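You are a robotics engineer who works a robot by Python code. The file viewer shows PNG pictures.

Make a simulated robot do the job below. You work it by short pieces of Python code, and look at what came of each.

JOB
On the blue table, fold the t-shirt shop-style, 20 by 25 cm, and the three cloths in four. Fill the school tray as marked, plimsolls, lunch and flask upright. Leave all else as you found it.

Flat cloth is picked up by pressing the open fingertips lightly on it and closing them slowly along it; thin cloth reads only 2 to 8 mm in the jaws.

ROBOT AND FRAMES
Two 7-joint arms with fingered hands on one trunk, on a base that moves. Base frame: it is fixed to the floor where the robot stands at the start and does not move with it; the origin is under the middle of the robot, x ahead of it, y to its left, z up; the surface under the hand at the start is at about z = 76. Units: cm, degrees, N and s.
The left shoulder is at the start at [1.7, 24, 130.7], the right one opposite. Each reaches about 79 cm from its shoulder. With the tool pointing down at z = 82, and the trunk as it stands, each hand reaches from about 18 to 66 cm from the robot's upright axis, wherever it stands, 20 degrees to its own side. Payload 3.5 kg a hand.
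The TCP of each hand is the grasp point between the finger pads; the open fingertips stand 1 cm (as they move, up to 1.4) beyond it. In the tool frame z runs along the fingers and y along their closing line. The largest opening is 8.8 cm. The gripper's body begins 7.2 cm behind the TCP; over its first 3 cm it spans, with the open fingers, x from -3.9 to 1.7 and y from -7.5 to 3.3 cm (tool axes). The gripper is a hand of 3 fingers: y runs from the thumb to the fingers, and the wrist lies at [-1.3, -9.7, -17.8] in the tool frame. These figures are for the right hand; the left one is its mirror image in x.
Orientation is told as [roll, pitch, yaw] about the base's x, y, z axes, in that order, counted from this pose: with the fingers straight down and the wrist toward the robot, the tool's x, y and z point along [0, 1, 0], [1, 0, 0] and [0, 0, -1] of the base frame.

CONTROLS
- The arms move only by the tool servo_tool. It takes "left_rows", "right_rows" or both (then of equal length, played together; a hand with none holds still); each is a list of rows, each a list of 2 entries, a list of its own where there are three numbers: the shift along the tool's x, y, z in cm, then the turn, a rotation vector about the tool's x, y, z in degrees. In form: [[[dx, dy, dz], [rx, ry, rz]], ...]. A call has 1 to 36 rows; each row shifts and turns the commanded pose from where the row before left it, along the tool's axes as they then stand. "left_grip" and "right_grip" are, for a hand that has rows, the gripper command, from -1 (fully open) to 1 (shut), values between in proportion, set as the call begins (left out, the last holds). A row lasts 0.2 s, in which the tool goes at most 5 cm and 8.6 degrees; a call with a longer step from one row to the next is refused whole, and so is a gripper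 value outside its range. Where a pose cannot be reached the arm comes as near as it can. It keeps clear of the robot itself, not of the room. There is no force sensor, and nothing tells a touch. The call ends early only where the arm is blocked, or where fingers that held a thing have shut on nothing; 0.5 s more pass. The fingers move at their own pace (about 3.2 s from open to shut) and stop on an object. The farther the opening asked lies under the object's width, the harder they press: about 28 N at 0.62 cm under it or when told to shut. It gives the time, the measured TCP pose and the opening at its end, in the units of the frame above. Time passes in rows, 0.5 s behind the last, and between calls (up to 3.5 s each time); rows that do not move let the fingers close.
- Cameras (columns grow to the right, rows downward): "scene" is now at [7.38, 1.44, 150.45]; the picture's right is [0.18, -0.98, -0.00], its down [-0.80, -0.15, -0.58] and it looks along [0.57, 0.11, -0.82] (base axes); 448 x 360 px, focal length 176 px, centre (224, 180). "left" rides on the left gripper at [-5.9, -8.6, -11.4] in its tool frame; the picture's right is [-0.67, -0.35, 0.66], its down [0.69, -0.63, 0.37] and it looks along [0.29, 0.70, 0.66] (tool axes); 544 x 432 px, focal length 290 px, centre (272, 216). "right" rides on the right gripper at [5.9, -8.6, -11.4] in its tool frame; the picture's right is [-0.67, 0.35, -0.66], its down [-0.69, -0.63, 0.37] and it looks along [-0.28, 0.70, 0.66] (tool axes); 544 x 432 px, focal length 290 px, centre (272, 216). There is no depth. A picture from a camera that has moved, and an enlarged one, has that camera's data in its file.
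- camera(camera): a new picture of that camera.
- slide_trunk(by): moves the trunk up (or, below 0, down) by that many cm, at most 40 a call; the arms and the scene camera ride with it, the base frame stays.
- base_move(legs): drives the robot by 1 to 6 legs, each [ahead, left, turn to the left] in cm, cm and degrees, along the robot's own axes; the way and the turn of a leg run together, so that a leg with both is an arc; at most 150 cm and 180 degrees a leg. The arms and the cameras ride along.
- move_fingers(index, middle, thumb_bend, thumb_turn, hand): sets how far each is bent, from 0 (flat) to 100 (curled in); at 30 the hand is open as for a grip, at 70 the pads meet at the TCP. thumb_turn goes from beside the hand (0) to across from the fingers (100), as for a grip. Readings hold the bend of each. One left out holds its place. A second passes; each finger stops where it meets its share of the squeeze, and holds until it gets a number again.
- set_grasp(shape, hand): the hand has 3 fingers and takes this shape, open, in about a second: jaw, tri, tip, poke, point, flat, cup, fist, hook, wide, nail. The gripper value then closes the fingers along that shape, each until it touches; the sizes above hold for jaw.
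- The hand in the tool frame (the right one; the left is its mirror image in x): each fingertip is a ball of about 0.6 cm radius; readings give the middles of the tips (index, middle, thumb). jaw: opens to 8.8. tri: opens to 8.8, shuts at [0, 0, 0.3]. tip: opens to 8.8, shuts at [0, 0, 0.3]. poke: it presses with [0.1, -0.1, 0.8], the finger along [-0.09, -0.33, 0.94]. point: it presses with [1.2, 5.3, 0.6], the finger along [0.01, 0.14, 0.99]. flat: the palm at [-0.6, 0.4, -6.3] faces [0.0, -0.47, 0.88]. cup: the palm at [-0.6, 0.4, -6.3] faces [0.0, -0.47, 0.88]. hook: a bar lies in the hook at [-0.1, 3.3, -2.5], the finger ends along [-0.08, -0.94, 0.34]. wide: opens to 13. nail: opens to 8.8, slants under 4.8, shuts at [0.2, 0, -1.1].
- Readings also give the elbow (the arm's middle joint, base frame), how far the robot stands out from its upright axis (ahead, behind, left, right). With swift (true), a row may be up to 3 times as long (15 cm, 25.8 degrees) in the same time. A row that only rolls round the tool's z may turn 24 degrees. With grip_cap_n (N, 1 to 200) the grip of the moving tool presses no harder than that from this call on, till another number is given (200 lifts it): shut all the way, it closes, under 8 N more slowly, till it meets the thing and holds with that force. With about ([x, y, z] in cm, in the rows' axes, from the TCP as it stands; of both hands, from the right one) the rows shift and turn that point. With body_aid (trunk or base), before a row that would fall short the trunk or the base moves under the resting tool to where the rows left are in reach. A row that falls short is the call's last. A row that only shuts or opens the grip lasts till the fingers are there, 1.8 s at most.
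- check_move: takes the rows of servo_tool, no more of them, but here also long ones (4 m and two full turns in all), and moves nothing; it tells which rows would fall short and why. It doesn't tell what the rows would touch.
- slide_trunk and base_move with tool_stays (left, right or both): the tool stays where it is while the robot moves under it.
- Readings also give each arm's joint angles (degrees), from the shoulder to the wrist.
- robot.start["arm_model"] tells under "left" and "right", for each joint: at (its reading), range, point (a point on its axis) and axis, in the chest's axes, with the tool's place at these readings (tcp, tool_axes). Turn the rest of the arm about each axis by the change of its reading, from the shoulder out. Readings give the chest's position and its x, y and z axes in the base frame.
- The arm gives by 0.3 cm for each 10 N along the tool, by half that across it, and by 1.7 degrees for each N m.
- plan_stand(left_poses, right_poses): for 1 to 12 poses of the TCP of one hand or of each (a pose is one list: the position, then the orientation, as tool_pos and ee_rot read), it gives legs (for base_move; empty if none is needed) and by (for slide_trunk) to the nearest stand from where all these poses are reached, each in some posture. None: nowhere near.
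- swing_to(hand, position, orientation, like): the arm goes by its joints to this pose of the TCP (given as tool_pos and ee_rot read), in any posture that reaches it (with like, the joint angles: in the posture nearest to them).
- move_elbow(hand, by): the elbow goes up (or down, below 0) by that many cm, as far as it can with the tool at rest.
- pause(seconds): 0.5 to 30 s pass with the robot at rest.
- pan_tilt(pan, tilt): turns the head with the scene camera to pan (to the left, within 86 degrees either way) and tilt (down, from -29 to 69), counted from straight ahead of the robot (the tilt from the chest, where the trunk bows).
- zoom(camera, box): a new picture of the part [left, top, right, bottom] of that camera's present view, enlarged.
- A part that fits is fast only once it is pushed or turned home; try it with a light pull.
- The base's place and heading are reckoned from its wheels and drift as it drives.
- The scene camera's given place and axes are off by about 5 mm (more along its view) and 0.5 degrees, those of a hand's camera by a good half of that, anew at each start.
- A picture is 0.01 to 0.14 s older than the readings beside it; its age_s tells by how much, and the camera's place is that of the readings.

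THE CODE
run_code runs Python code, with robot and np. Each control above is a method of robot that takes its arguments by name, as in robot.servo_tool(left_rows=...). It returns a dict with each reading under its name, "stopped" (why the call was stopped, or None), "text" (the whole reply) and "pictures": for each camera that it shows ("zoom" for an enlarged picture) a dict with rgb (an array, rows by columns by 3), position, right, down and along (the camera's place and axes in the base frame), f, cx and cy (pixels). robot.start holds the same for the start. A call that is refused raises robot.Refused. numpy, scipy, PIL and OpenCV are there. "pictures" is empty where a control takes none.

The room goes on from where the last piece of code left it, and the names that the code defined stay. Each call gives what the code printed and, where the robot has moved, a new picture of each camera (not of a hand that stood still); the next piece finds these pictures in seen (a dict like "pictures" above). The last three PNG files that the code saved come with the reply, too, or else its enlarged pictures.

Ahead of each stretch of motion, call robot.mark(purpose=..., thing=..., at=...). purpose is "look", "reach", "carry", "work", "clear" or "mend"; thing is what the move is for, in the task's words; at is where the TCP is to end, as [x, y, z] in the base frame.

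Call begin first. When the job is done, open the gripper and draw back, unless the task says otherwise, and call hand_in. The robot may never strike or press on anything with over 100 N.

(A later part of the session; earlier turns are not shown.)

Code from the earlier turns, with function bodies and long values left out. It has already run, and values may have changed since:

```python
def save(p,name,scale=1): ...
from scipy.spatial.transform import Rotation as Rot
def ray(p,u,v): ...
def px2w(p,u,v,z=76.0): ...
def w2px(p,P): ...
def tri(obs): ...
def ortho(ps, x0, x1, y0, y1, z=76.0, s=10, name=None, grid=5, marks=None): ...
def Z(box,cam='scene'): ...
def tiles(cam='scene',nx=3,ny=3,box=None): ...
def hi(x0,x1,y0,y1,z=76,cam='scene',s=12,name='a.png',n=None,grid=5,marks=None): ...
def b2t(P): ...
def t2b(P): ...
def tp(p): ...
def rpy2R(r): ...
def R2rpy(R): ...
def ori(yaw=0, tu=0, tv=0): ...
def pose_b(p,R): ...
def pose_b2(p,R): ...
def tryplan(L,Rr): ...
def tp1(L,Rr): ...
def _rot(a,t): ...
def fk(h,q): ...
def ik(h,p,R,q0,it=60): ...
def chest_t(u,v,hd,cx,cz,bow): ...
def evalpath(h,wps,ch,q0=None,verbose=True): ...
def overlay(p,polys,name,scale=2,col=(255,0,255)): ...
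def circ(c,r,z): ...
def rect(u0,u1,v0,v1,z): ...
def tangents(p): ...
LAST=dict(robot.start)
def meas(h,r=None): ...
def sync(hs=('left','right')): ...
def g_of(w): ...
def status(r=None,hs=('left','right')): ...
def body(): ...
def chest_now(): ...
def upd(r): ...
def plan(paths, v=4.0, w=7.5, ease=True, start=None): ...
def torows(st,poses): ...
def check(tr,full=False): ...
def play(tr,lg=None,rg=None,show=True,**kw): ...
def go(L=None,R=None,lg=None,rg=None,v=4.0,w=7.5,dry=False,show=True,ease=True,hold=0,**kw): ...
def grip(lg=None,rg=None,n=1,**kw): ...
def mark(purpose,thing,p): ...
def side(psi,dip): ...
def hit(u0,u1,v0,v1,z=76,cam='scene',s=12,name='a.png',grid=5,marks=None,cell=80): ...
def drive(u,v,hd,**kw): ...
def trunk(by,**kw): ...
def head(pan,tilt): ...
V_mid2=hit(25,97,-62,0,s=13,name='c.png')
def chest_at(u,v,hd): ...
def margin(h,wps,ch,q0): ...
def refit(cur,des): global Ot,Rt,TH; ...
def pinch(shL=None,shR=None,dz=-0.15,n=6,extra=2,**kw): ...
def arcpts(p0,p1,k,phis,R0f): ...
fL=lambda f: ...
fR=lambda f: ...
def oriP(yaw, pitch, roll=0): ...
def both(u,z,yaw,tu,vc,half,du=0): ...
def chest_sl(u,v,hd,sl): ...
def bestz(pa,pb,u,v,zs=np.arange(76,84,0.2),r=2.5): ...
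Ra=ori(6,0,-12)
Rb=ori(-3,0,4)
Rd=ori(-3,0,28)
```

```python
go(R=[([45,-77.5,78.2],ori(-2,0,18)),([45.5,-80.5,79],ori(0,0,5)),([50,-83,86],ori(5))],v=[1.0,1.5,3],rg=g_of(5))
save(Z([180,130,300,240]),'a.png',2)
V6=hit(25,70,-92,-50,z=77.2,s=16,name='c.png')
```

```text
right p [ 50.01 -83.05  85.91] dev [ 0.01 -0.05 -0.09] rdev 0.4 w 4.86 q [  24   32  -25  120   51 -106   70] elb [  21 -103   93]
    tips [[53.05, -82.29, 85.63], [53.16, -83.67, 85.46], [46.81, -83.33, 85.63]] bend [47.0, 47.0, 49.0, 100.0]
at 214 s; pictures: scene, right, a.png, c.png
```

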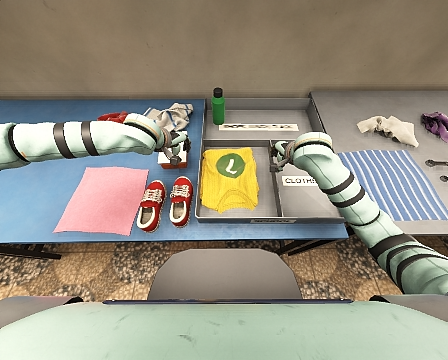

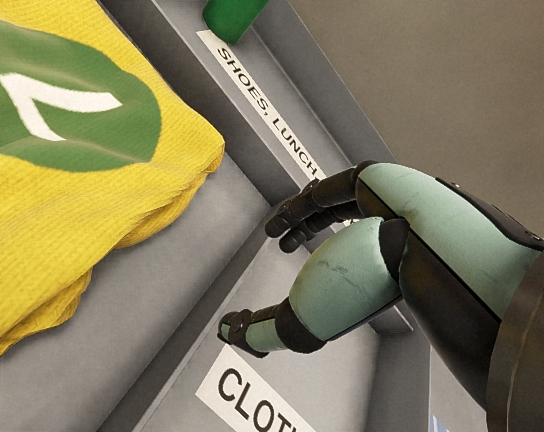

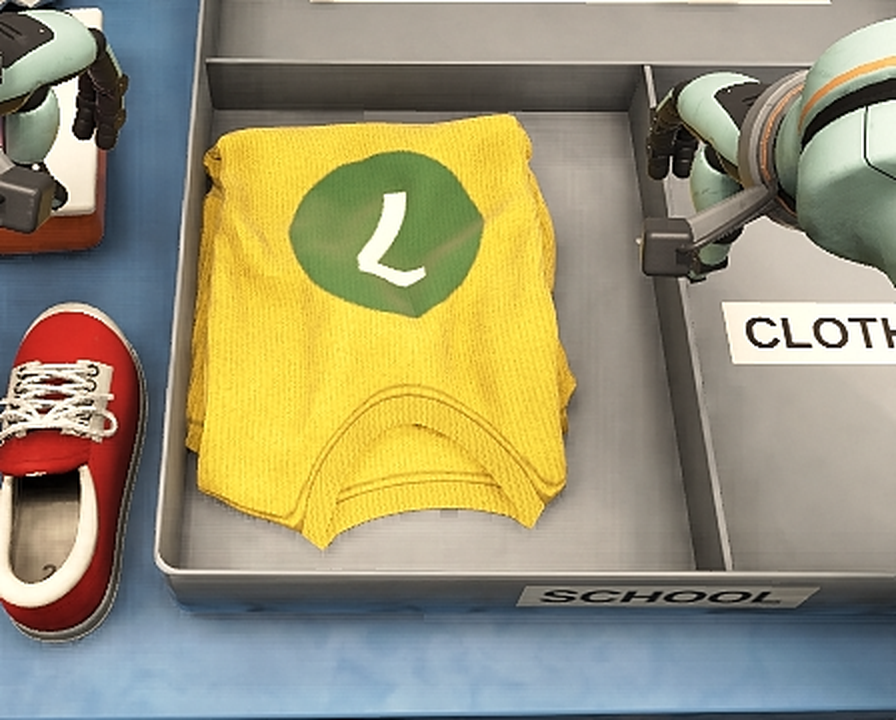

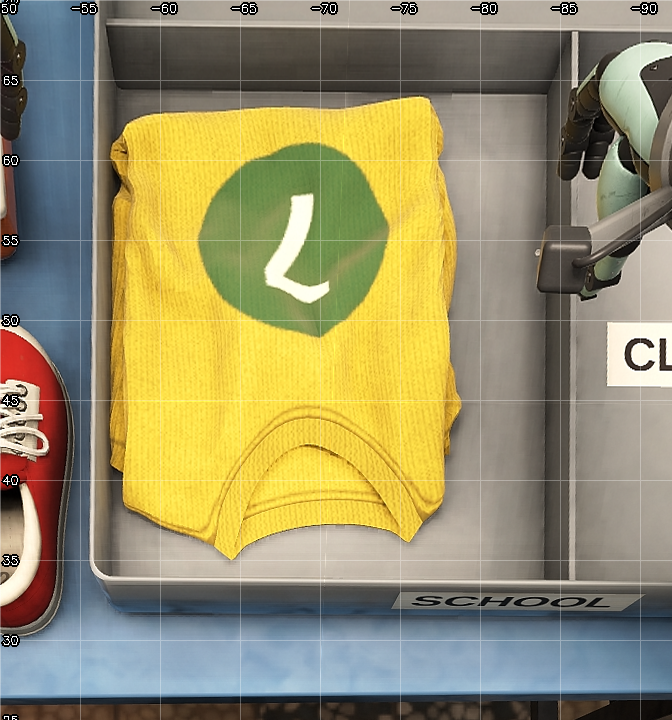

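```python
RL=ori(-32,14);RR=ori(32,14)
go(L=[([54,-57.5,86],ori(-30,8)),([56,-61,81.5],RL),([56,-61,78.1],RL)],R=[([53,-79,85.5],ori(20,8)),([56.6,-73.6,81.5],RR),([56.6,-73.6,78.1],RR)],v=[2.5,2,1.0],lg=g_of(1.3),rg=g_of(1.3))
go(L=[([59.8,-61,78.1],RL)],R=[([60.0,-73.6,78.1],RR)],v=0.8)
save(Z([180,120,300,230]),'b.png',2)
mark('clear','t-shirt',[55,-68,87])
go(L=[([59.6,-60.8,82],RL),([52,-50,89],ori(-35,5))],R=[([59.8,-73.8,82],RR),([52,-85,89],ori(25,5))],v=[1.8,3.5],lg=-1,rg=-1)
save(Z([180,120,300,230]),'a.png',2)
V6=hit(25,70,-92,-50,z=77.2,s=16,name='c.png')
```

```text
left p [ 55.88 -61.02  78.26] dev [-0.12 -0.02  0.16] rdev 0.3 w 1.24 q [ 58  38 -78  96  26 -56  78] elb [ 34 -30 103]
    tips [[56.7, -62.05, 78.04], [57.42, -60.91, 78.31], [55.02, -60.28, 77.76]] bend [64.0, 64.0, 64.0, 100.0]
right p [ 56.49 -73.72  78.28] dev [-0.11 -0.12  0.18] rdev 0.4 w 1.16 q [ 32  28 -41  96  30 -60  37] elb [  24 -100   93]
    tips [[57.4, -72.54, 78.07], [58.03, -73.88, 78.26], [55.56, -74.45, 77.89]] bend [63.0, 65.0, 65.0, 100.0]
left p [ 59.68 -61.12  78.37] dev [-0.12 -0.12  0.27] rdev 0.4 w 1.3 q [ 62  35 -79  87  28 -49  74] elb [ 35 -31 104]
    tips [[60.46, -62.33, 78.21], [61.22, -61.02, 78.42], [58.51, -60.49, 77.77]] bend [65.0, 64.0, 65.0, 100.0]
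right p [ 59.94 -73.67  78.37] dev [-0.06 -0.07  0.27] rdev 0.4 w 1.19 q [ 38  27 -42  88  33 -56  35] elb [ 27 -99  95]
    tips [[60.75, -72.57, 78.18], [61.48, -73.83, 78.34], [58.9, -74.4, 77.82]] bend [64.0, 65.0, 65.0, 100.0]
left p [ 51.96 -50.03  89.01] dev [-0.04 -0.03  0.01] rdev 0.5 w 8.13 q [ 70  68 -81 120  53 -51  67] elb [ 30 -19 116]
    tips [[55.63, -53.17, 89.05], [56.58, -52.17, 89.03], [47.74, -47.14, 88.53]] bend [31.0, 30.0, 35.0, 97.0]
right p [ 51.99 -85.09  89.01] dev [-0.01 -0.09  0.01] rdev 0.3 w 7.94 q [ 29  49 -27 120  62 -82  48] elb [  22 -110   99]
    tips [[56.25, -82.55, 89.16], [56.87, -83.75, 89.14], [47.4, -87.15, 88.55]] bend [32.0, 30.0, 35.0, 97.0]
at 222 s; pictures: scene, right, left, b.png, a.png, c.png
```

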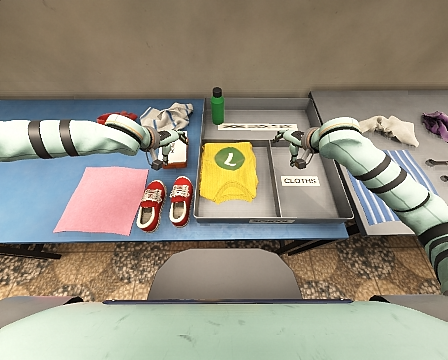

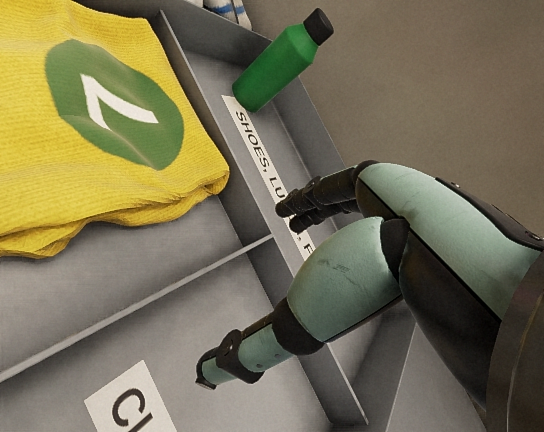

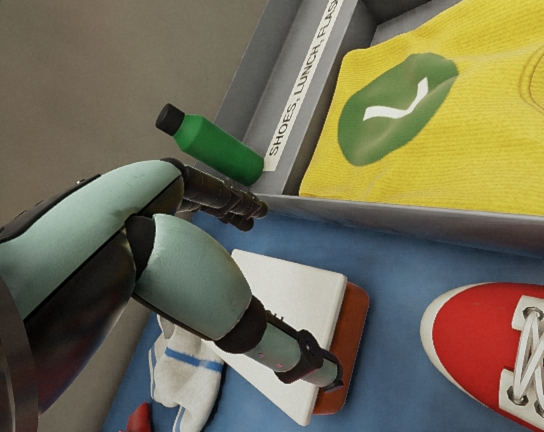

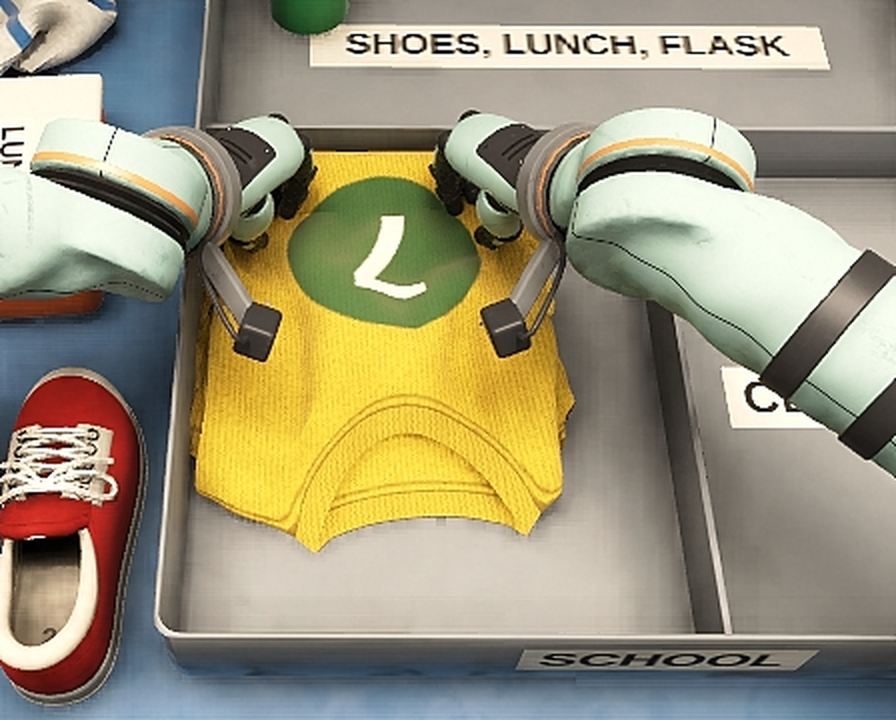

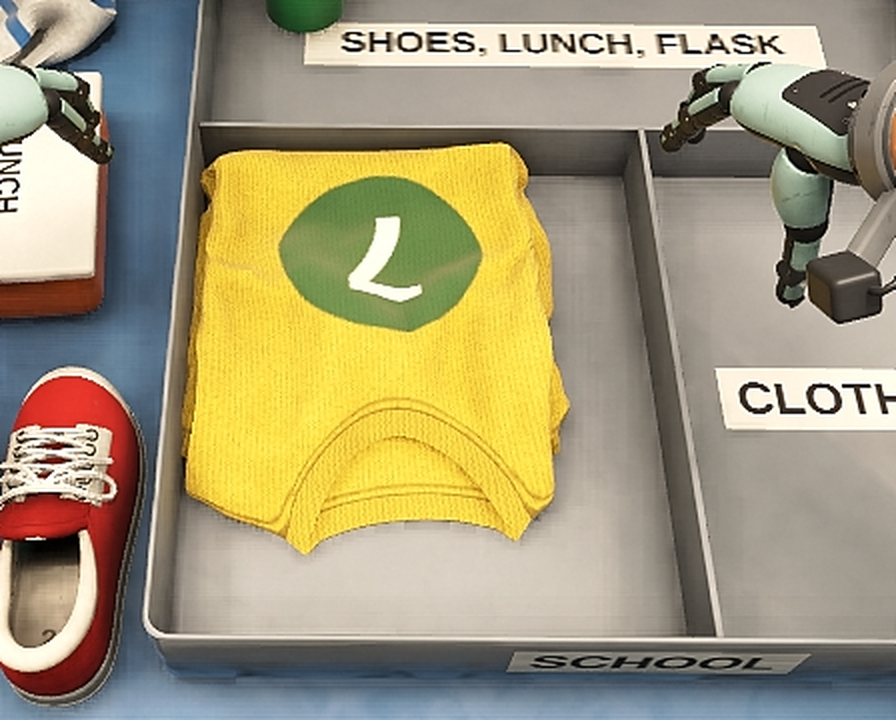

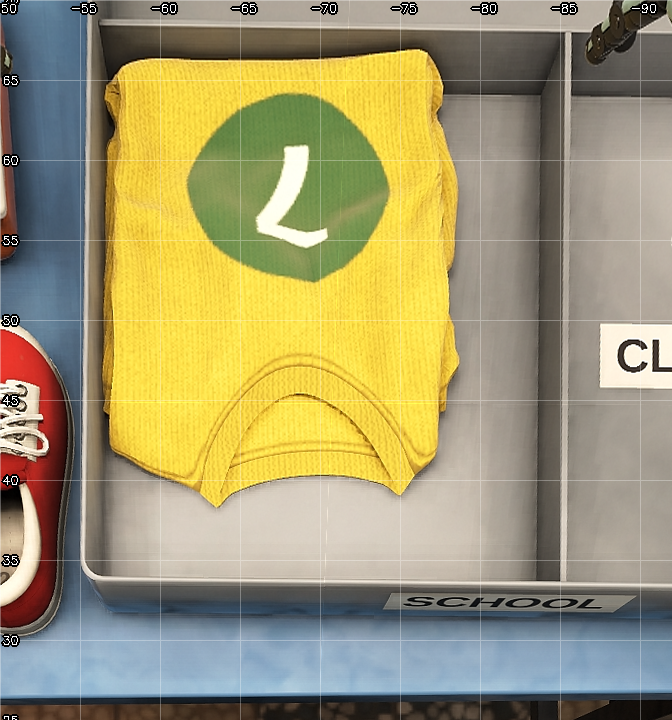

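```python
mark('work','t-shirt',[52.3,-75,77.6])
go(R=[([52.3,-81.5,83],ori(3,0,-3)),([52.3,-80.6,77.6],ori(0,0,0))],v=[3,1.6],rg=-1,show=False)
go(R=[([52.3,-78,77.55],ori(-2,0,10)),([52.3,-74.8,77.75],ori(-3,0,22))],v=1.0)
mark('clear','t-shirt',[52,-82,88])
go(R=[([52.3,-78,78.2],ori(-2,0,14)),([52.3,-80.5,79.3],ori(0,0,4)),([50,-81,90],ori(20))],v=[1.0,1.5,3])
save(Z([180,120,300,230]),'a.png',2)
V6=hit(25,70,-92,-50,z=77.2,s=16,name='c.png')
V7=hit(25,95,-110,-30,z=76.3,s=11,name='b.png')
```

```text
right p [ 52.32 -74.93  77.78] dev [ 0.02 -0.13  0.03] rdev 0.5 w 7.91 q [ 24  28 -35 103  37 -71  77] elb [  21 -101   92]
    tips [[57.27, -74.64, 77.68], [57.38, -75.96, 77.08], [47.28, -74.57, 77.85]] bend [32.0, 30.0, 36.0, 97.0]
right p [ 49.95 -81.11  89.95] dev [-0.05 -0.11 -0.05] rdev 0.5 w 7.91 q [ 35  45 -32 123  65 -98  67] elb [  25 -108   99]
    tips [[54.42, -78.97, 89.71], [55.04, -80.37, 89.65], [45.17, -82.75, 89.91]] bend [32.0, 30.0, 36.0, 97.0]
at 230 s; pictures: scene, right, a.png, c.png, b.png
```

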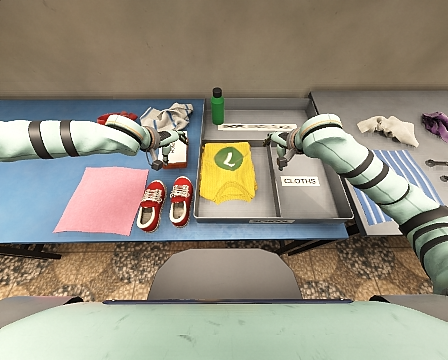

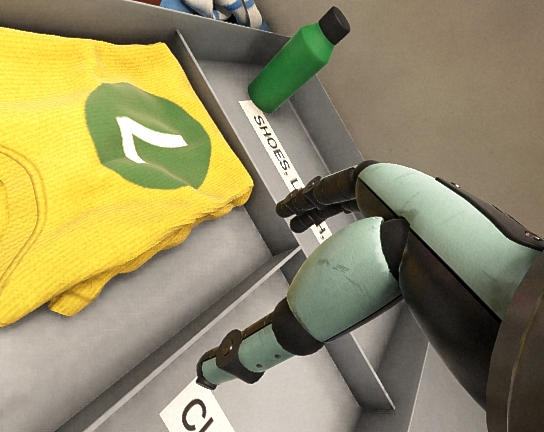

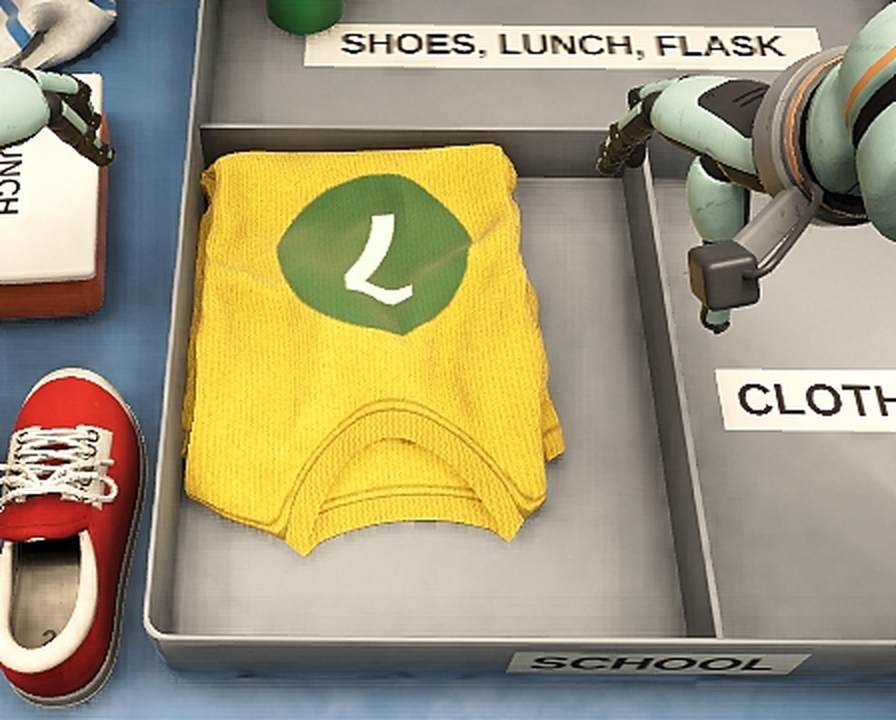

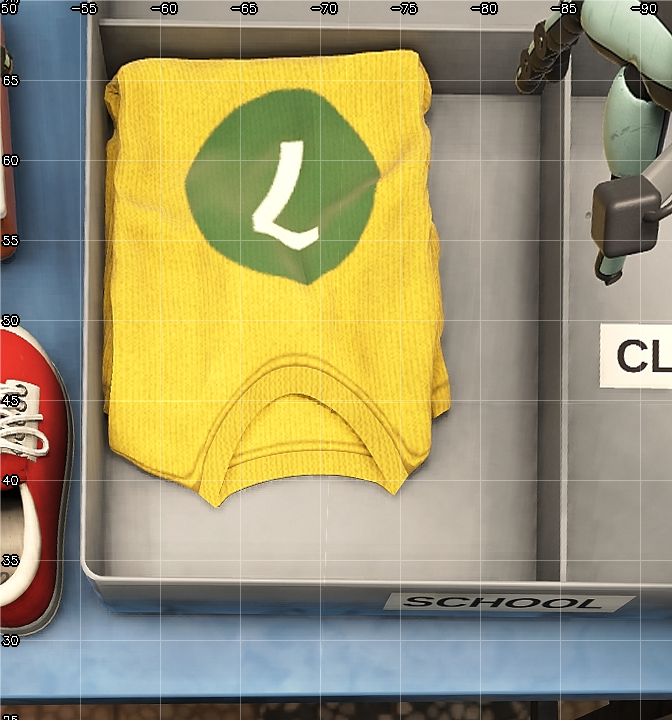

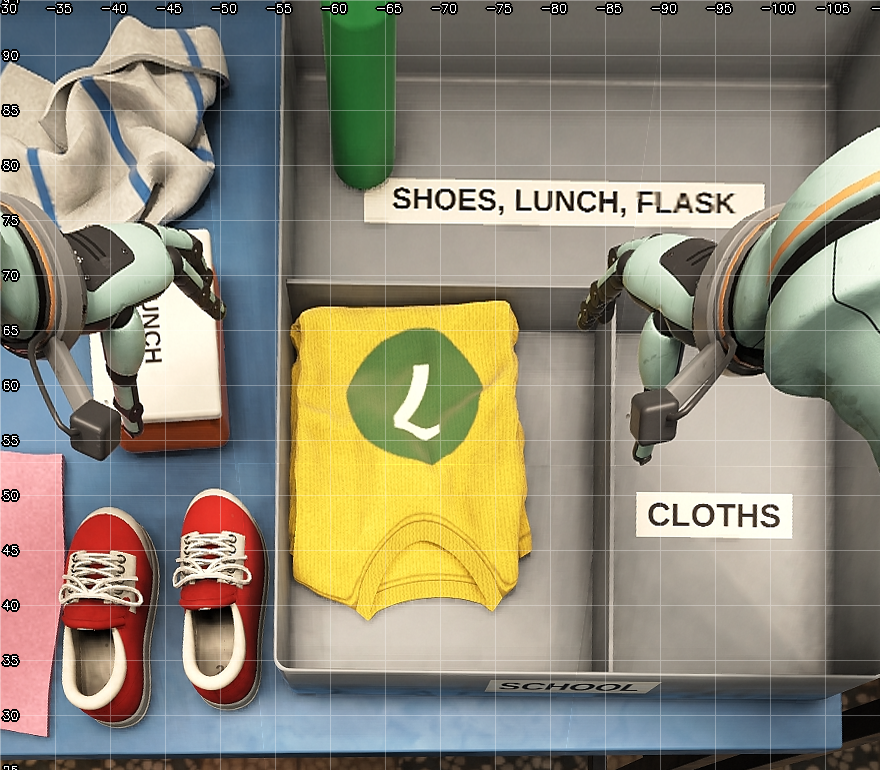

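```python
sc=tp(Z([130,120,200,180])); sc2=tp(Z([130,170,205,235])); pl=tp(robot.camera(camera='left')['pictures']['left'])
save(sc,'a.png',2); save(sc2,'b.png',2)
print('lid near-right',tri([(pl,346,276),(tp(seen['scene']),186.5,163)]),'near-left',tri([(pl,307,425),(tp(seen['scene']),158.5,162)]))
ortho(V_mid2,50,74,-56,-36,81,25,'c.png',2);
body()
```

```text
lid near-right (array([ 54.27812992, -51.36170009,  80.2219736 ]), [0.12316304991992236, 0.12316304991992243]) near-left (array([ 49.09887254, -44.06844131,  87.59125867]), [0.40360664717549977, 0.4036066471754984])
base(t) [  4.2 -65.6] hd -0.2 chest [  4.7 -65.4 117.5] bow 6.5 trunk [-25.1, 20.3] out [54.0, 25.0, 53.0, 50.0] head [-0.1, 54.9] t 228.3
at 232 s; pictures: a.png, b.png, c.png
```

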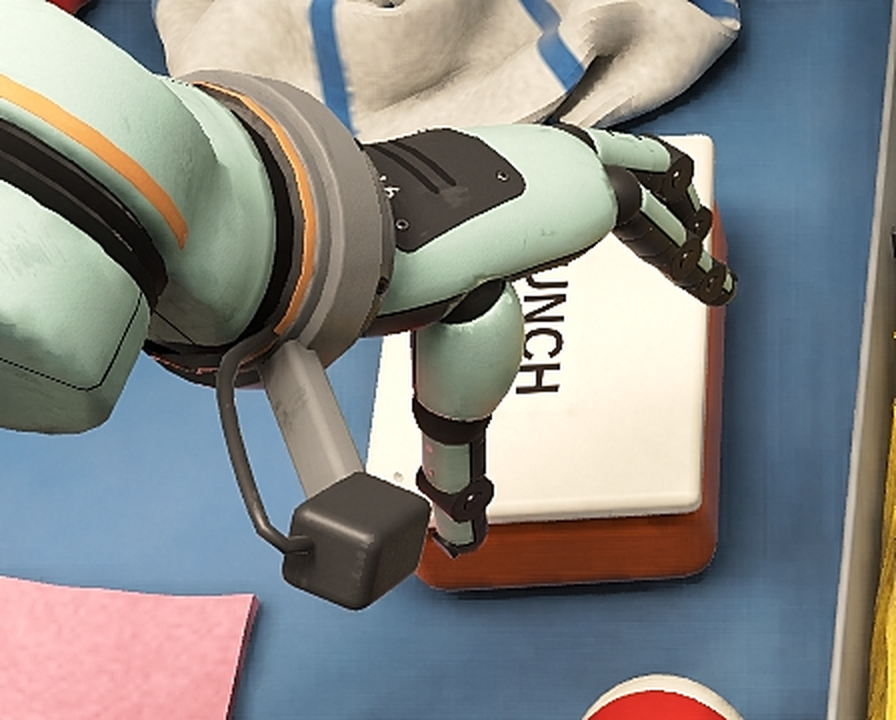

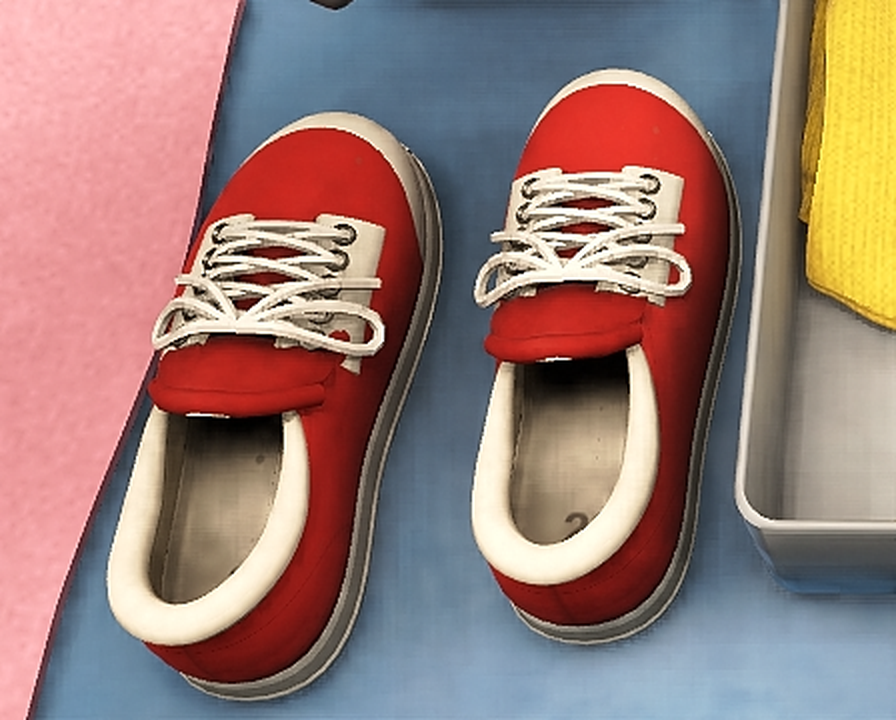

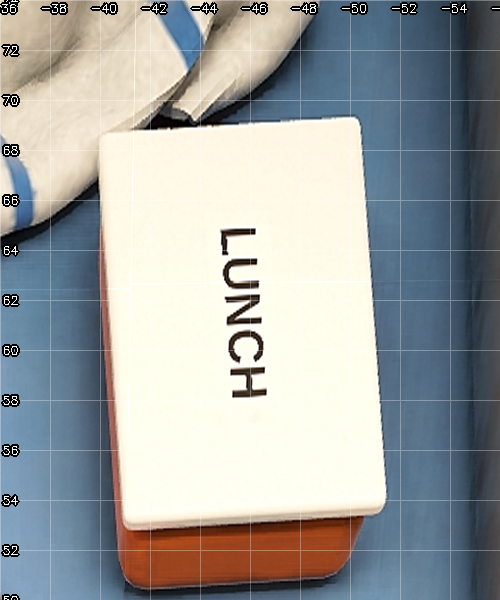

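```python
mark('reach','lunch',[60.5,-45.6,78.5])
r=upd(robot.set_grasp(shape='wide',hand='right')); print(r['right_fingertips'],r['right_gripper_width'])
trunk(-6,tool_stays='both')
Rl=ori(93.6,32,0)
gp=np.array([60.3,-45.65,78.3])
wp=[(gp+[-3,-8,10],ori(80,25)),(gp+[-1.5,0,7],Rl)]
evalpath('right',wp+[(gp,Rl),([73.6,-74.5,88],ori(90,32)),([73.6,-74.5,78.6],ori(90,32))],chest_now(),LAST['right_joint angles'])
Lw=[([50,-30,91],ori(-25)),([48,-20,91],ori(-15))]
go(L=Lw,R=wp+[],dry=True)
go(R=wp+[(gp,Rl),([64,-55,89],Rl),([73.6,-74.5,88],ori(90,32)),([73.6,-74.5,78.6],ori(90,32))],dry=True);
```

```text
[[0.53, 6.77, -1.04], [-0.87, 7.08, -1.07], [-0.25, -7.01, -1.19]] 12.8
base(t) [  4.2 -65.6] hd -0.2 chest [  6.8 -65.4 111.2] bow 10.7 trunk [-19.1, 26.3] out [54.0, 25.0, 54.0, 51.0] head [-0.1, 54.9] t 235.1
right [ 57.3 -53.6  88.3] err 0.0 0 q [ 70  16 -51  90  63 -74   7] elb [ 39 -89  97] wr [ 49 -63 104]
right [ 58.8 -45.6  85.3] err 0.0 0 q [ 77   3 -56  67  62 -62 -14] elb [ 39 -81  99] wr [ 51 -55 101]
right [ 60.3 -45.6  78.3] err 0.0 0 q [ 74  -1 -59  54  59 -49 -25] elb [ 38 -80  97] wr [ 52 -55  94]
right [ 73.6 -74.5  88. ] err 0.0 0 q [ 73  34 -45  62  99 -61 -57] elb [ 40 -98 102] wr [ 65 -84 104]
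right [ 73.6 -74.5  78.6] err 0.0 0 q [ 67  27 -44  50  98 -53 -72] elb [ 39 -95  98] wr [ 65 -84  94]
13 rows: every row is in reach
left fingertips at the last pose, as now bent (base frame): [[54.8, -10.9, 90.7], [55.1, -9.5, 90.6], [45.0, -9.8, 90.9]]
right fingertips at the last pose, as now bent (base frame): [[62.8, -26.4, 85.8], [64.0, -25.9, 86.5], [66.9, -39.9, 86.6]]
27 rows: right hand would fall short: row 12, 13, 14 (row 12: the arm would meet the other arm; short by 0.8 cm and 2.0 degrees; another posture of the arm reaches the last pose; with body_aid the robot looks for a place from which the rows are in reach)
right fingertips at the last pose, as now bent (base frame): [[83.7, -51.4, 79.3], [84.9, -51.0, 80.0], [87.0, -65.1, 79.6]]
at 235 s; pictures: scene, right
```

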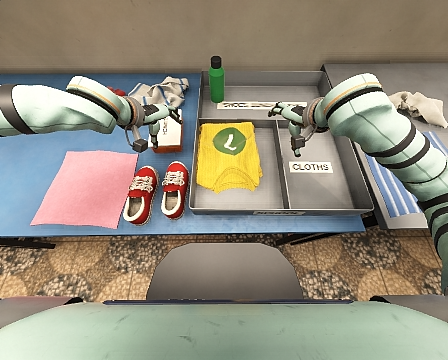

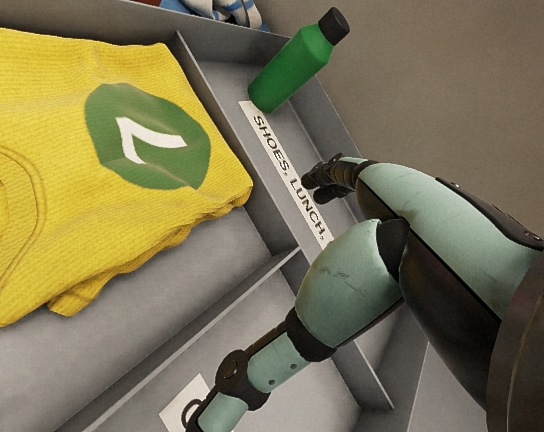

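```python
Rl=ori(93.6,30,0)
gp=np.array([60.8,-45.65,78.7])
wp=[(gp+[-4,-12,10.5],ori(75,22)),(gp+[-1.0,0,6.5],Rl)]
go(L=Lw,R=wp)
hit(48,74,-58,-34,z=81,s=25,cam='left',name='b.png',grid=2)
save(Z([120,100,220,180]),'a.png',2)
```

```text
left p [ 48.15 -20.04  90.89] dev [ 0.15 -0.04 -0.11] rdev 0.3 w 8.13 q [ 69 116 -82 115 112 -30   5] elb [ 13 -13 121]
    tips [[52.64, -21.79, 90.57], [53.2, -20.55, 90.47], [43.19, -18.72, 90.82]] bend [31.0, 30.0, 35.0, 97.0]
right p [ 59.7  -45.55  85.18] dev [-0.1   0.1  -0.02] rdev 0.4 w 12.96 q [ 77   2 -53  64  65 -63 -18] elb [ 39 -81  99]
    tips [[58.26, -38.57, 85.65], [59.49, -38.43, 86.33], [59.43, -52.63, 86.52]] bend [13.0, 15.0, 0.0, 100.0]
at 241 s; pictures: scene, right, left, b.png, a.png
```

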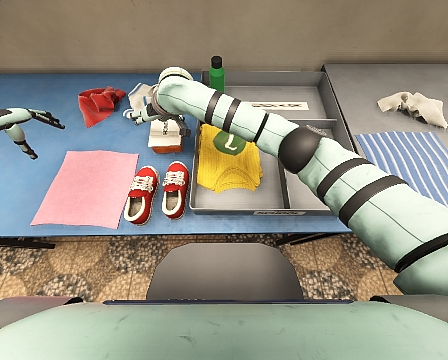

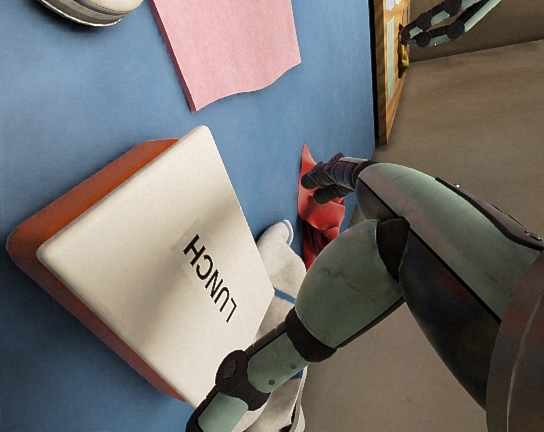

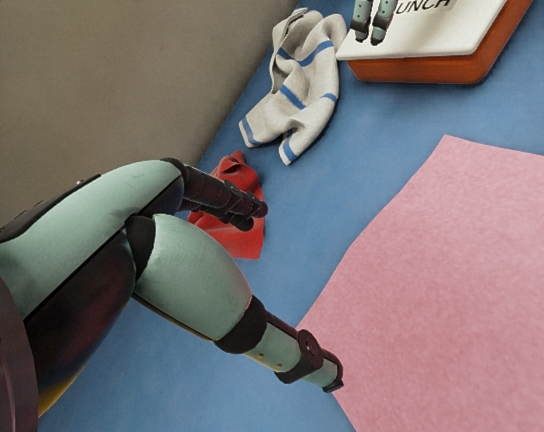

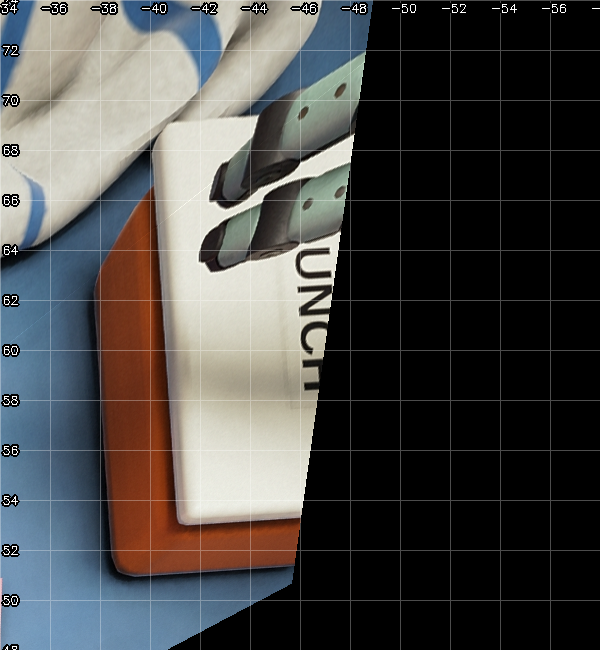

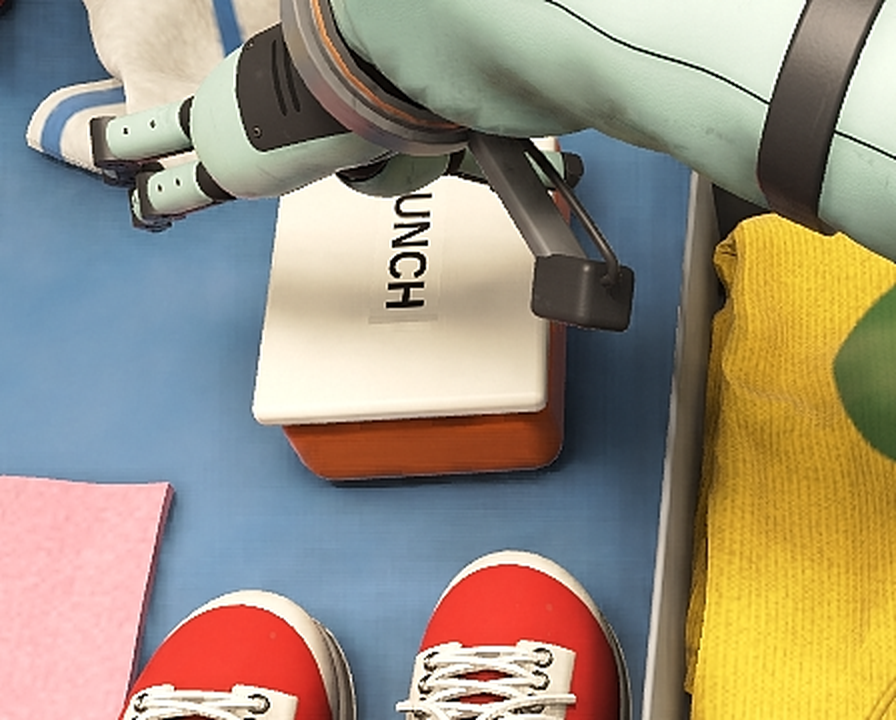

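```python
Rl=ori(93.6,28,5)
gp=np.array([60.6,-45.95,78.8])
go(R=[(gp+[-0.3,0,3],Rl),(gp,Rl)],v=[2.5,1.5])
grip(rg=1,n=3,grip_cap_n=22)
save(Z([120,110,220,190]),'a.png',2)
```

```text
right p [ 60.46 -45.98  79.15] dev [-0.14 -0.03  0.35] rdev 0.3 w 12.99 q [ 72   0 -53  54  67 -50 -33] elb [ 37 -81  97]
    tips [[58.84, -38.91, 80.62], [60.19, -38.98, 80.9], [60.44, -53.17, 79.94]] bend [11.0, 15.0, 0.0, 100.0]
right p [ 60.45 -45.93  79.14] dev [-0.15  0.02  0.34] rdev 0.4 w 12.45 q [ 72   0 -53  54  67 -50 -33] elb [ 37 -81  97]
    tips [[58.89, -38.99, 80.49], [60.56, -39.53, 80.27], [60.47, -53.0, 79.81]] bend [12.0, 21.0, 0.0, 100.0]
at 247 s; pictures: scene, right, a.png
```

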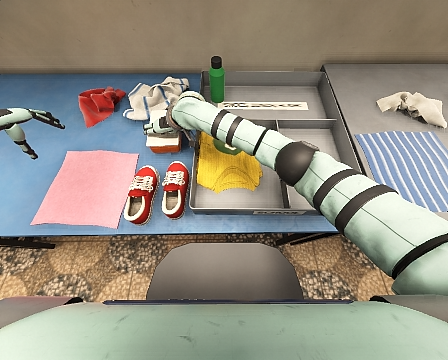

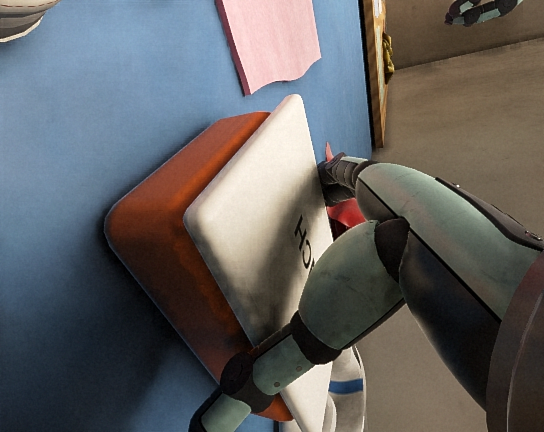

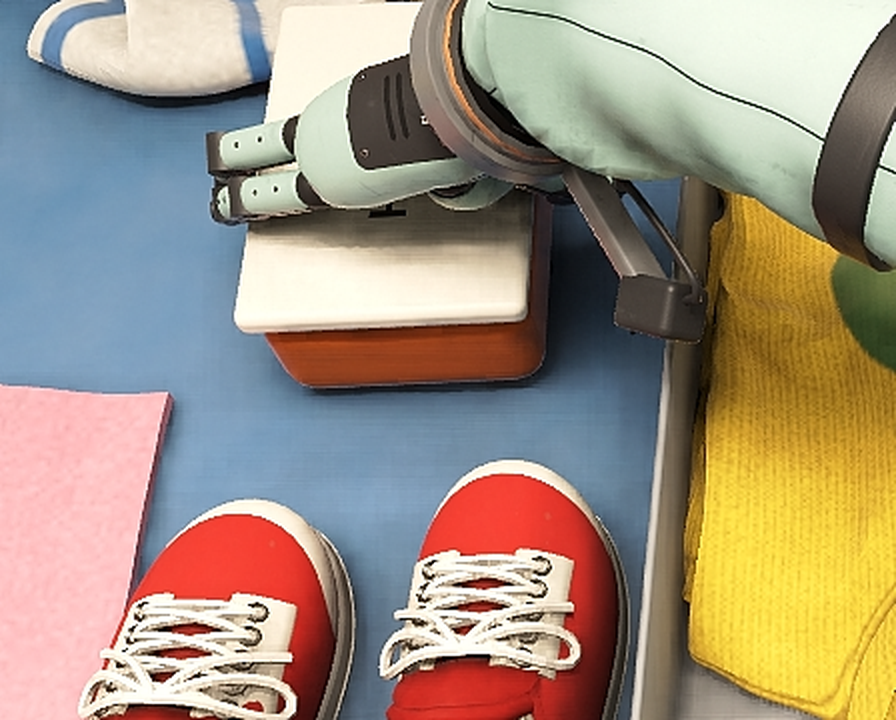

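```python
pr=tp(seen['right']); print(pr['position'])
ZR=tp(Z([80,60,420,432],'right')); save(ZR,'a.png',2)
sc=tp(Z([120,110,220,190])); pl=tp(robot.camera(camera='left')['pictures']['left'])
print('near-right',tri([(pr,185,213),(sc,527/2,316/2)]),'near-left',tri([(pr,297,94),(sc,235/2,326/2)]))
print('bottom near-right',tri([(pr,105,222),(sc,540/2,372/2)]))
save(Z([290,0,544,110],'left'),'b.png',2)
print(LAST['right_fingertips'])
```

```text
[ 50.57798669 -55.62272254  85.97      ]
near-right (array([ 53.67317213, -50.88304656,  81.27450378]), [0.1817432693122216, 0.18174326931221638]) near-left (array([ 53.3666511 , -40.32211995,  81.32766816]), [0.08145948952547202, 0.0814594895254762])
bottom near-right (array([ 53.9991167 , -50.44990898,  77.44513396]), [0.028670856530247136, 0.028670856530234552])
[[0.47, 7.11, -1.32], [-0.88, 6.43, -0.39], [-0.06, -7.0, -1.18]]
at 250 s; pictures: a.png, b.png
```

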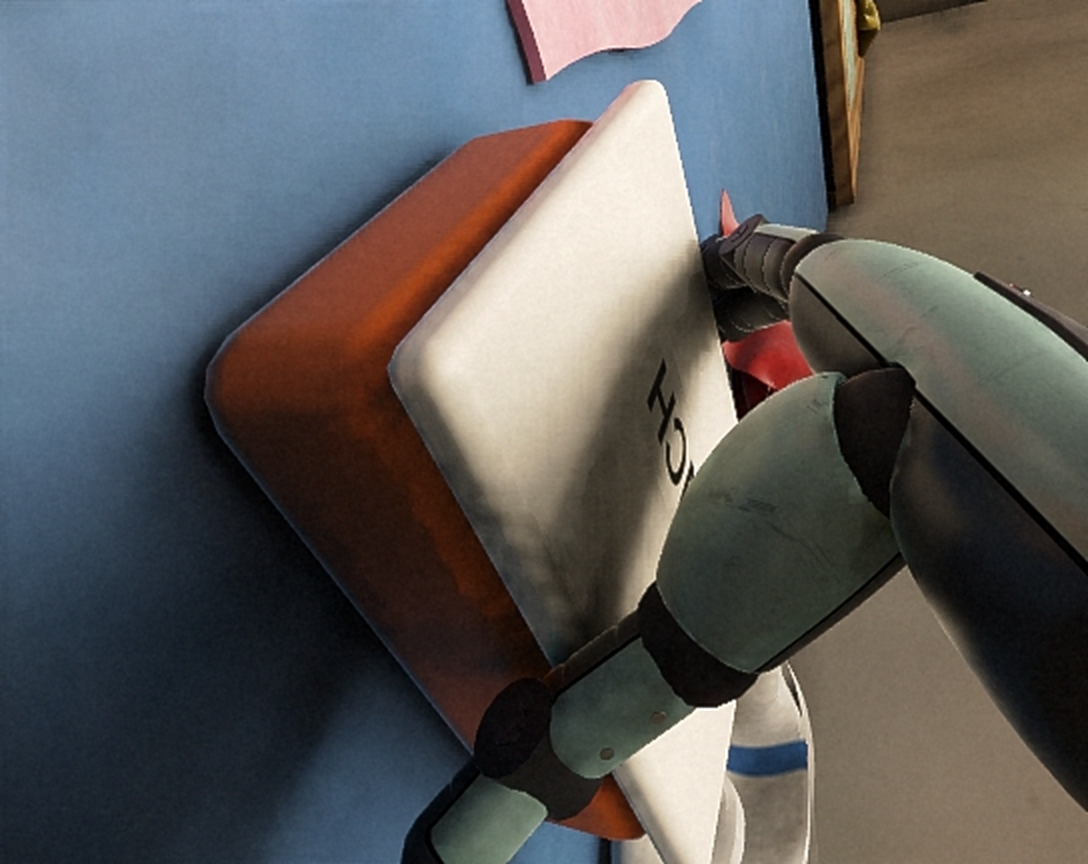

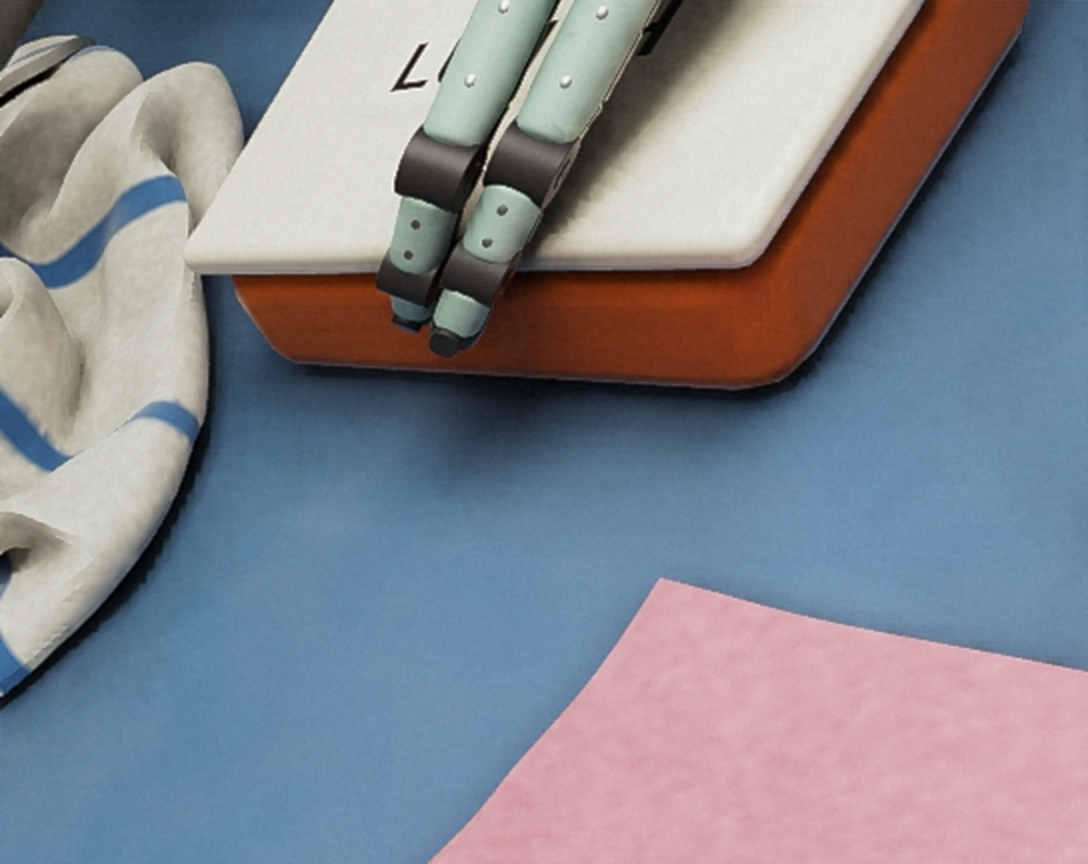

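```python
mark('mend','lunch',[60.7,-45.7,78.4])
Rl=Rot.from_rotvec(np.radians([0,-20,0])).as_matrix()@ori(93.6,0,13)
gp=np.array([60.7,-45.75,78.35])
print('cam',np.round(gp+Rl@[5.9,-8.6,-11.4],1),'wrist',np.round(gp+Rl@[-1.3,-9.7,-17.8],1))
go(R=[([60.6,-45.9,79.9],ori(93.6,24,9)),(gp,Rl)],rg=-1,v=0.8,w=3)
grip(rg=1,n=3,grip_cap_n=22)
save(Z([290,0,544,110],'left'),'b.png',2);save(Z([80,60,420,432],'right'),'a.png',2)
```

```text
cam [ 52.6 -57.   85.1] wrist [ 57.3 -59.1  93.3]
right p [ 60.54 -45.65  78.71] dev [-0.16  0.1   0.36] rdev 0.4 w 12.93 q [ 73  -1 -49  44  90 -49 -54] elb [ 37 -80  97]
    tips [[58.68, -39.01, 81.25], [60.04, -39.12, 81.35], [61.28, -52.87, 78.53]] bend [11.0, 16.0, 0.0, 100.0]
right p [ 60.54 -45.61  78.69] dev [-0.16  0.14  0.34] rdev 0.6 w 12.82 q [ 73  -1 -49  44  90 -49 -55] elb [ 37 -80  97]
    tips [[58.68, -38.98, 81.27], [60.04, -39.09, 81.36], [61.29, -52.52, 78.35]] bend [11.0, 17.0, 0.0, 100.0]
at 253 s; pictures: scene, right, b.png, a.png
```

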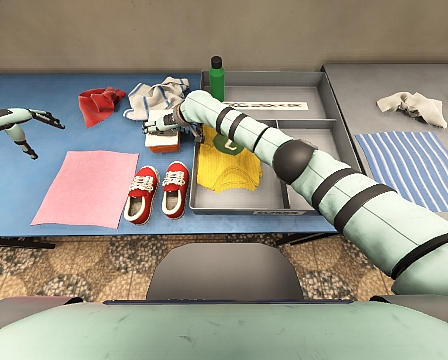

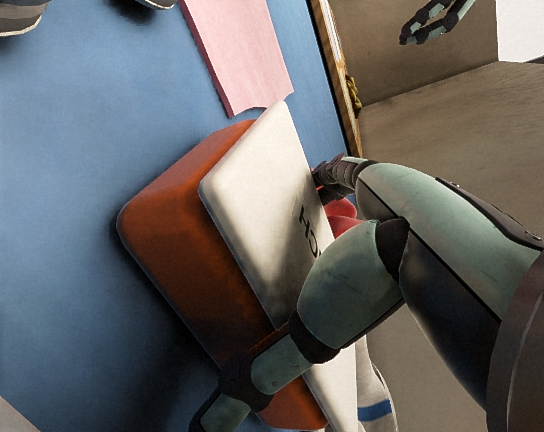

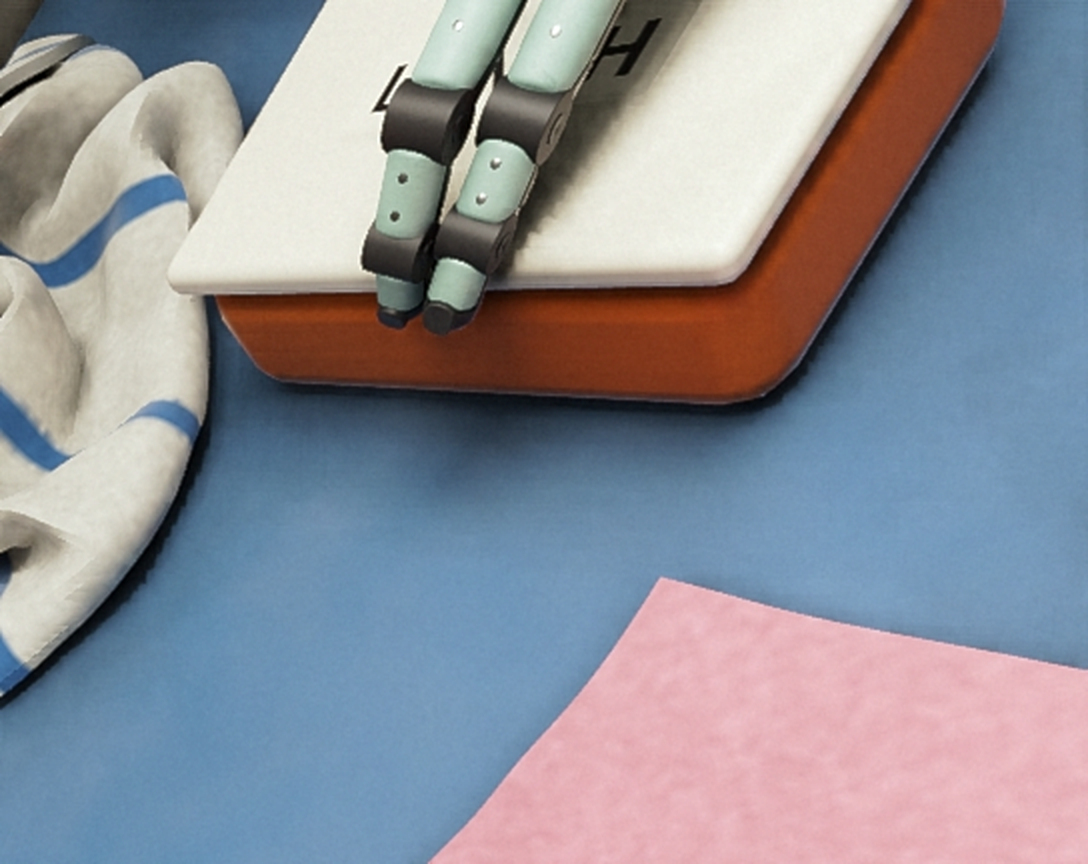

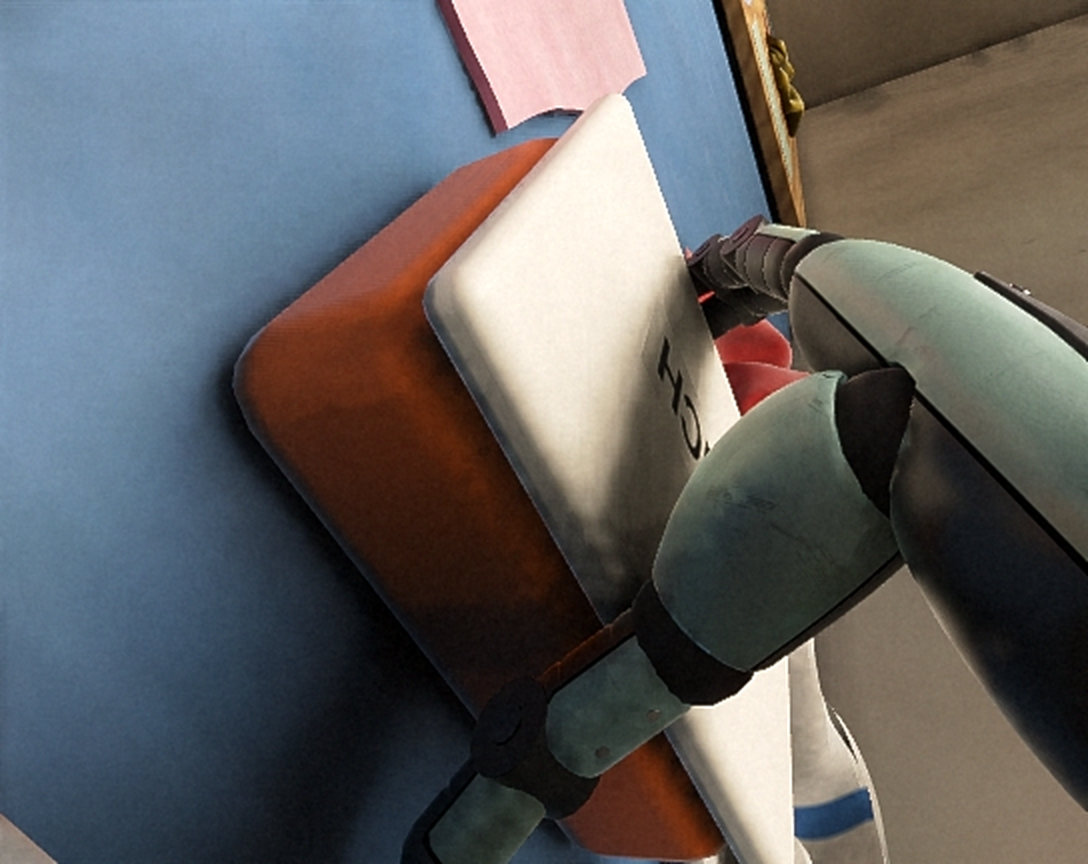

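```python
camR=dict(position=np.array([5.9,-8.6,-11.4]),right=np.array([-0.67,0.35,-0.66]),down=np.array([-0.69,-0.63,0.37]),along=np.array([-0.28,0.70,0.66]),f=290,cx=272,cy=216)
def onx(u,v,x):
    o,d=ray(camR,u,v); return np.round(o+d*(x-o[0])/d[0],2)
print('bend0  IP',onx(231,371,0.6),'MCP',onx(310,335,0.0),'base',onx(375,260,0.5))
print('bend30 tip',onx(208,378,0),'IP',onx(230,347,0.6),'MCP',onx(296,322,0))
print('bend51 tip',onx(236,316,0),'IP',onx(246,313,0.6),'MCP',onx(290,320,0))
print('index b30 tip',onx(283,208,0.5),'DIP',onx(296,196,1.2),'PIP',onx(313,185,1.3),'MCP',onx(365,170,1.0))
save(Z([150,300,330,432],'right'),'a.png',2)
ortho([tp(Z([120,110,220,190]))],48,74,-56,-34,81.7,25,'c.png',2);
```

```text
bend0  IP [ 0.6 -5.6 -2.3] MCP [ 0.   -4.18 -4.83] base [ 0.5  -2.28 -7.22]
bend30 tip [ 0.   -5.51  0.14] IP [ 0.6  -4.69 -1.51] MCP [ 0.   -3.59 -3.96]
bend51 tip [ 0.   -2.64  0.4 ] IP [ 0.6  -3.22 -1.49] MCP [ 0.   -3.46 -3.61]
index b30 tip [0.5  5.18 0.38] DIP [ 1.2   4.01 -1.93] PIP [ 1.3   3.88 -3.34] MCP [ 1.    3.   -6.45]
at 255 s; pictures: a.png, c.png
```

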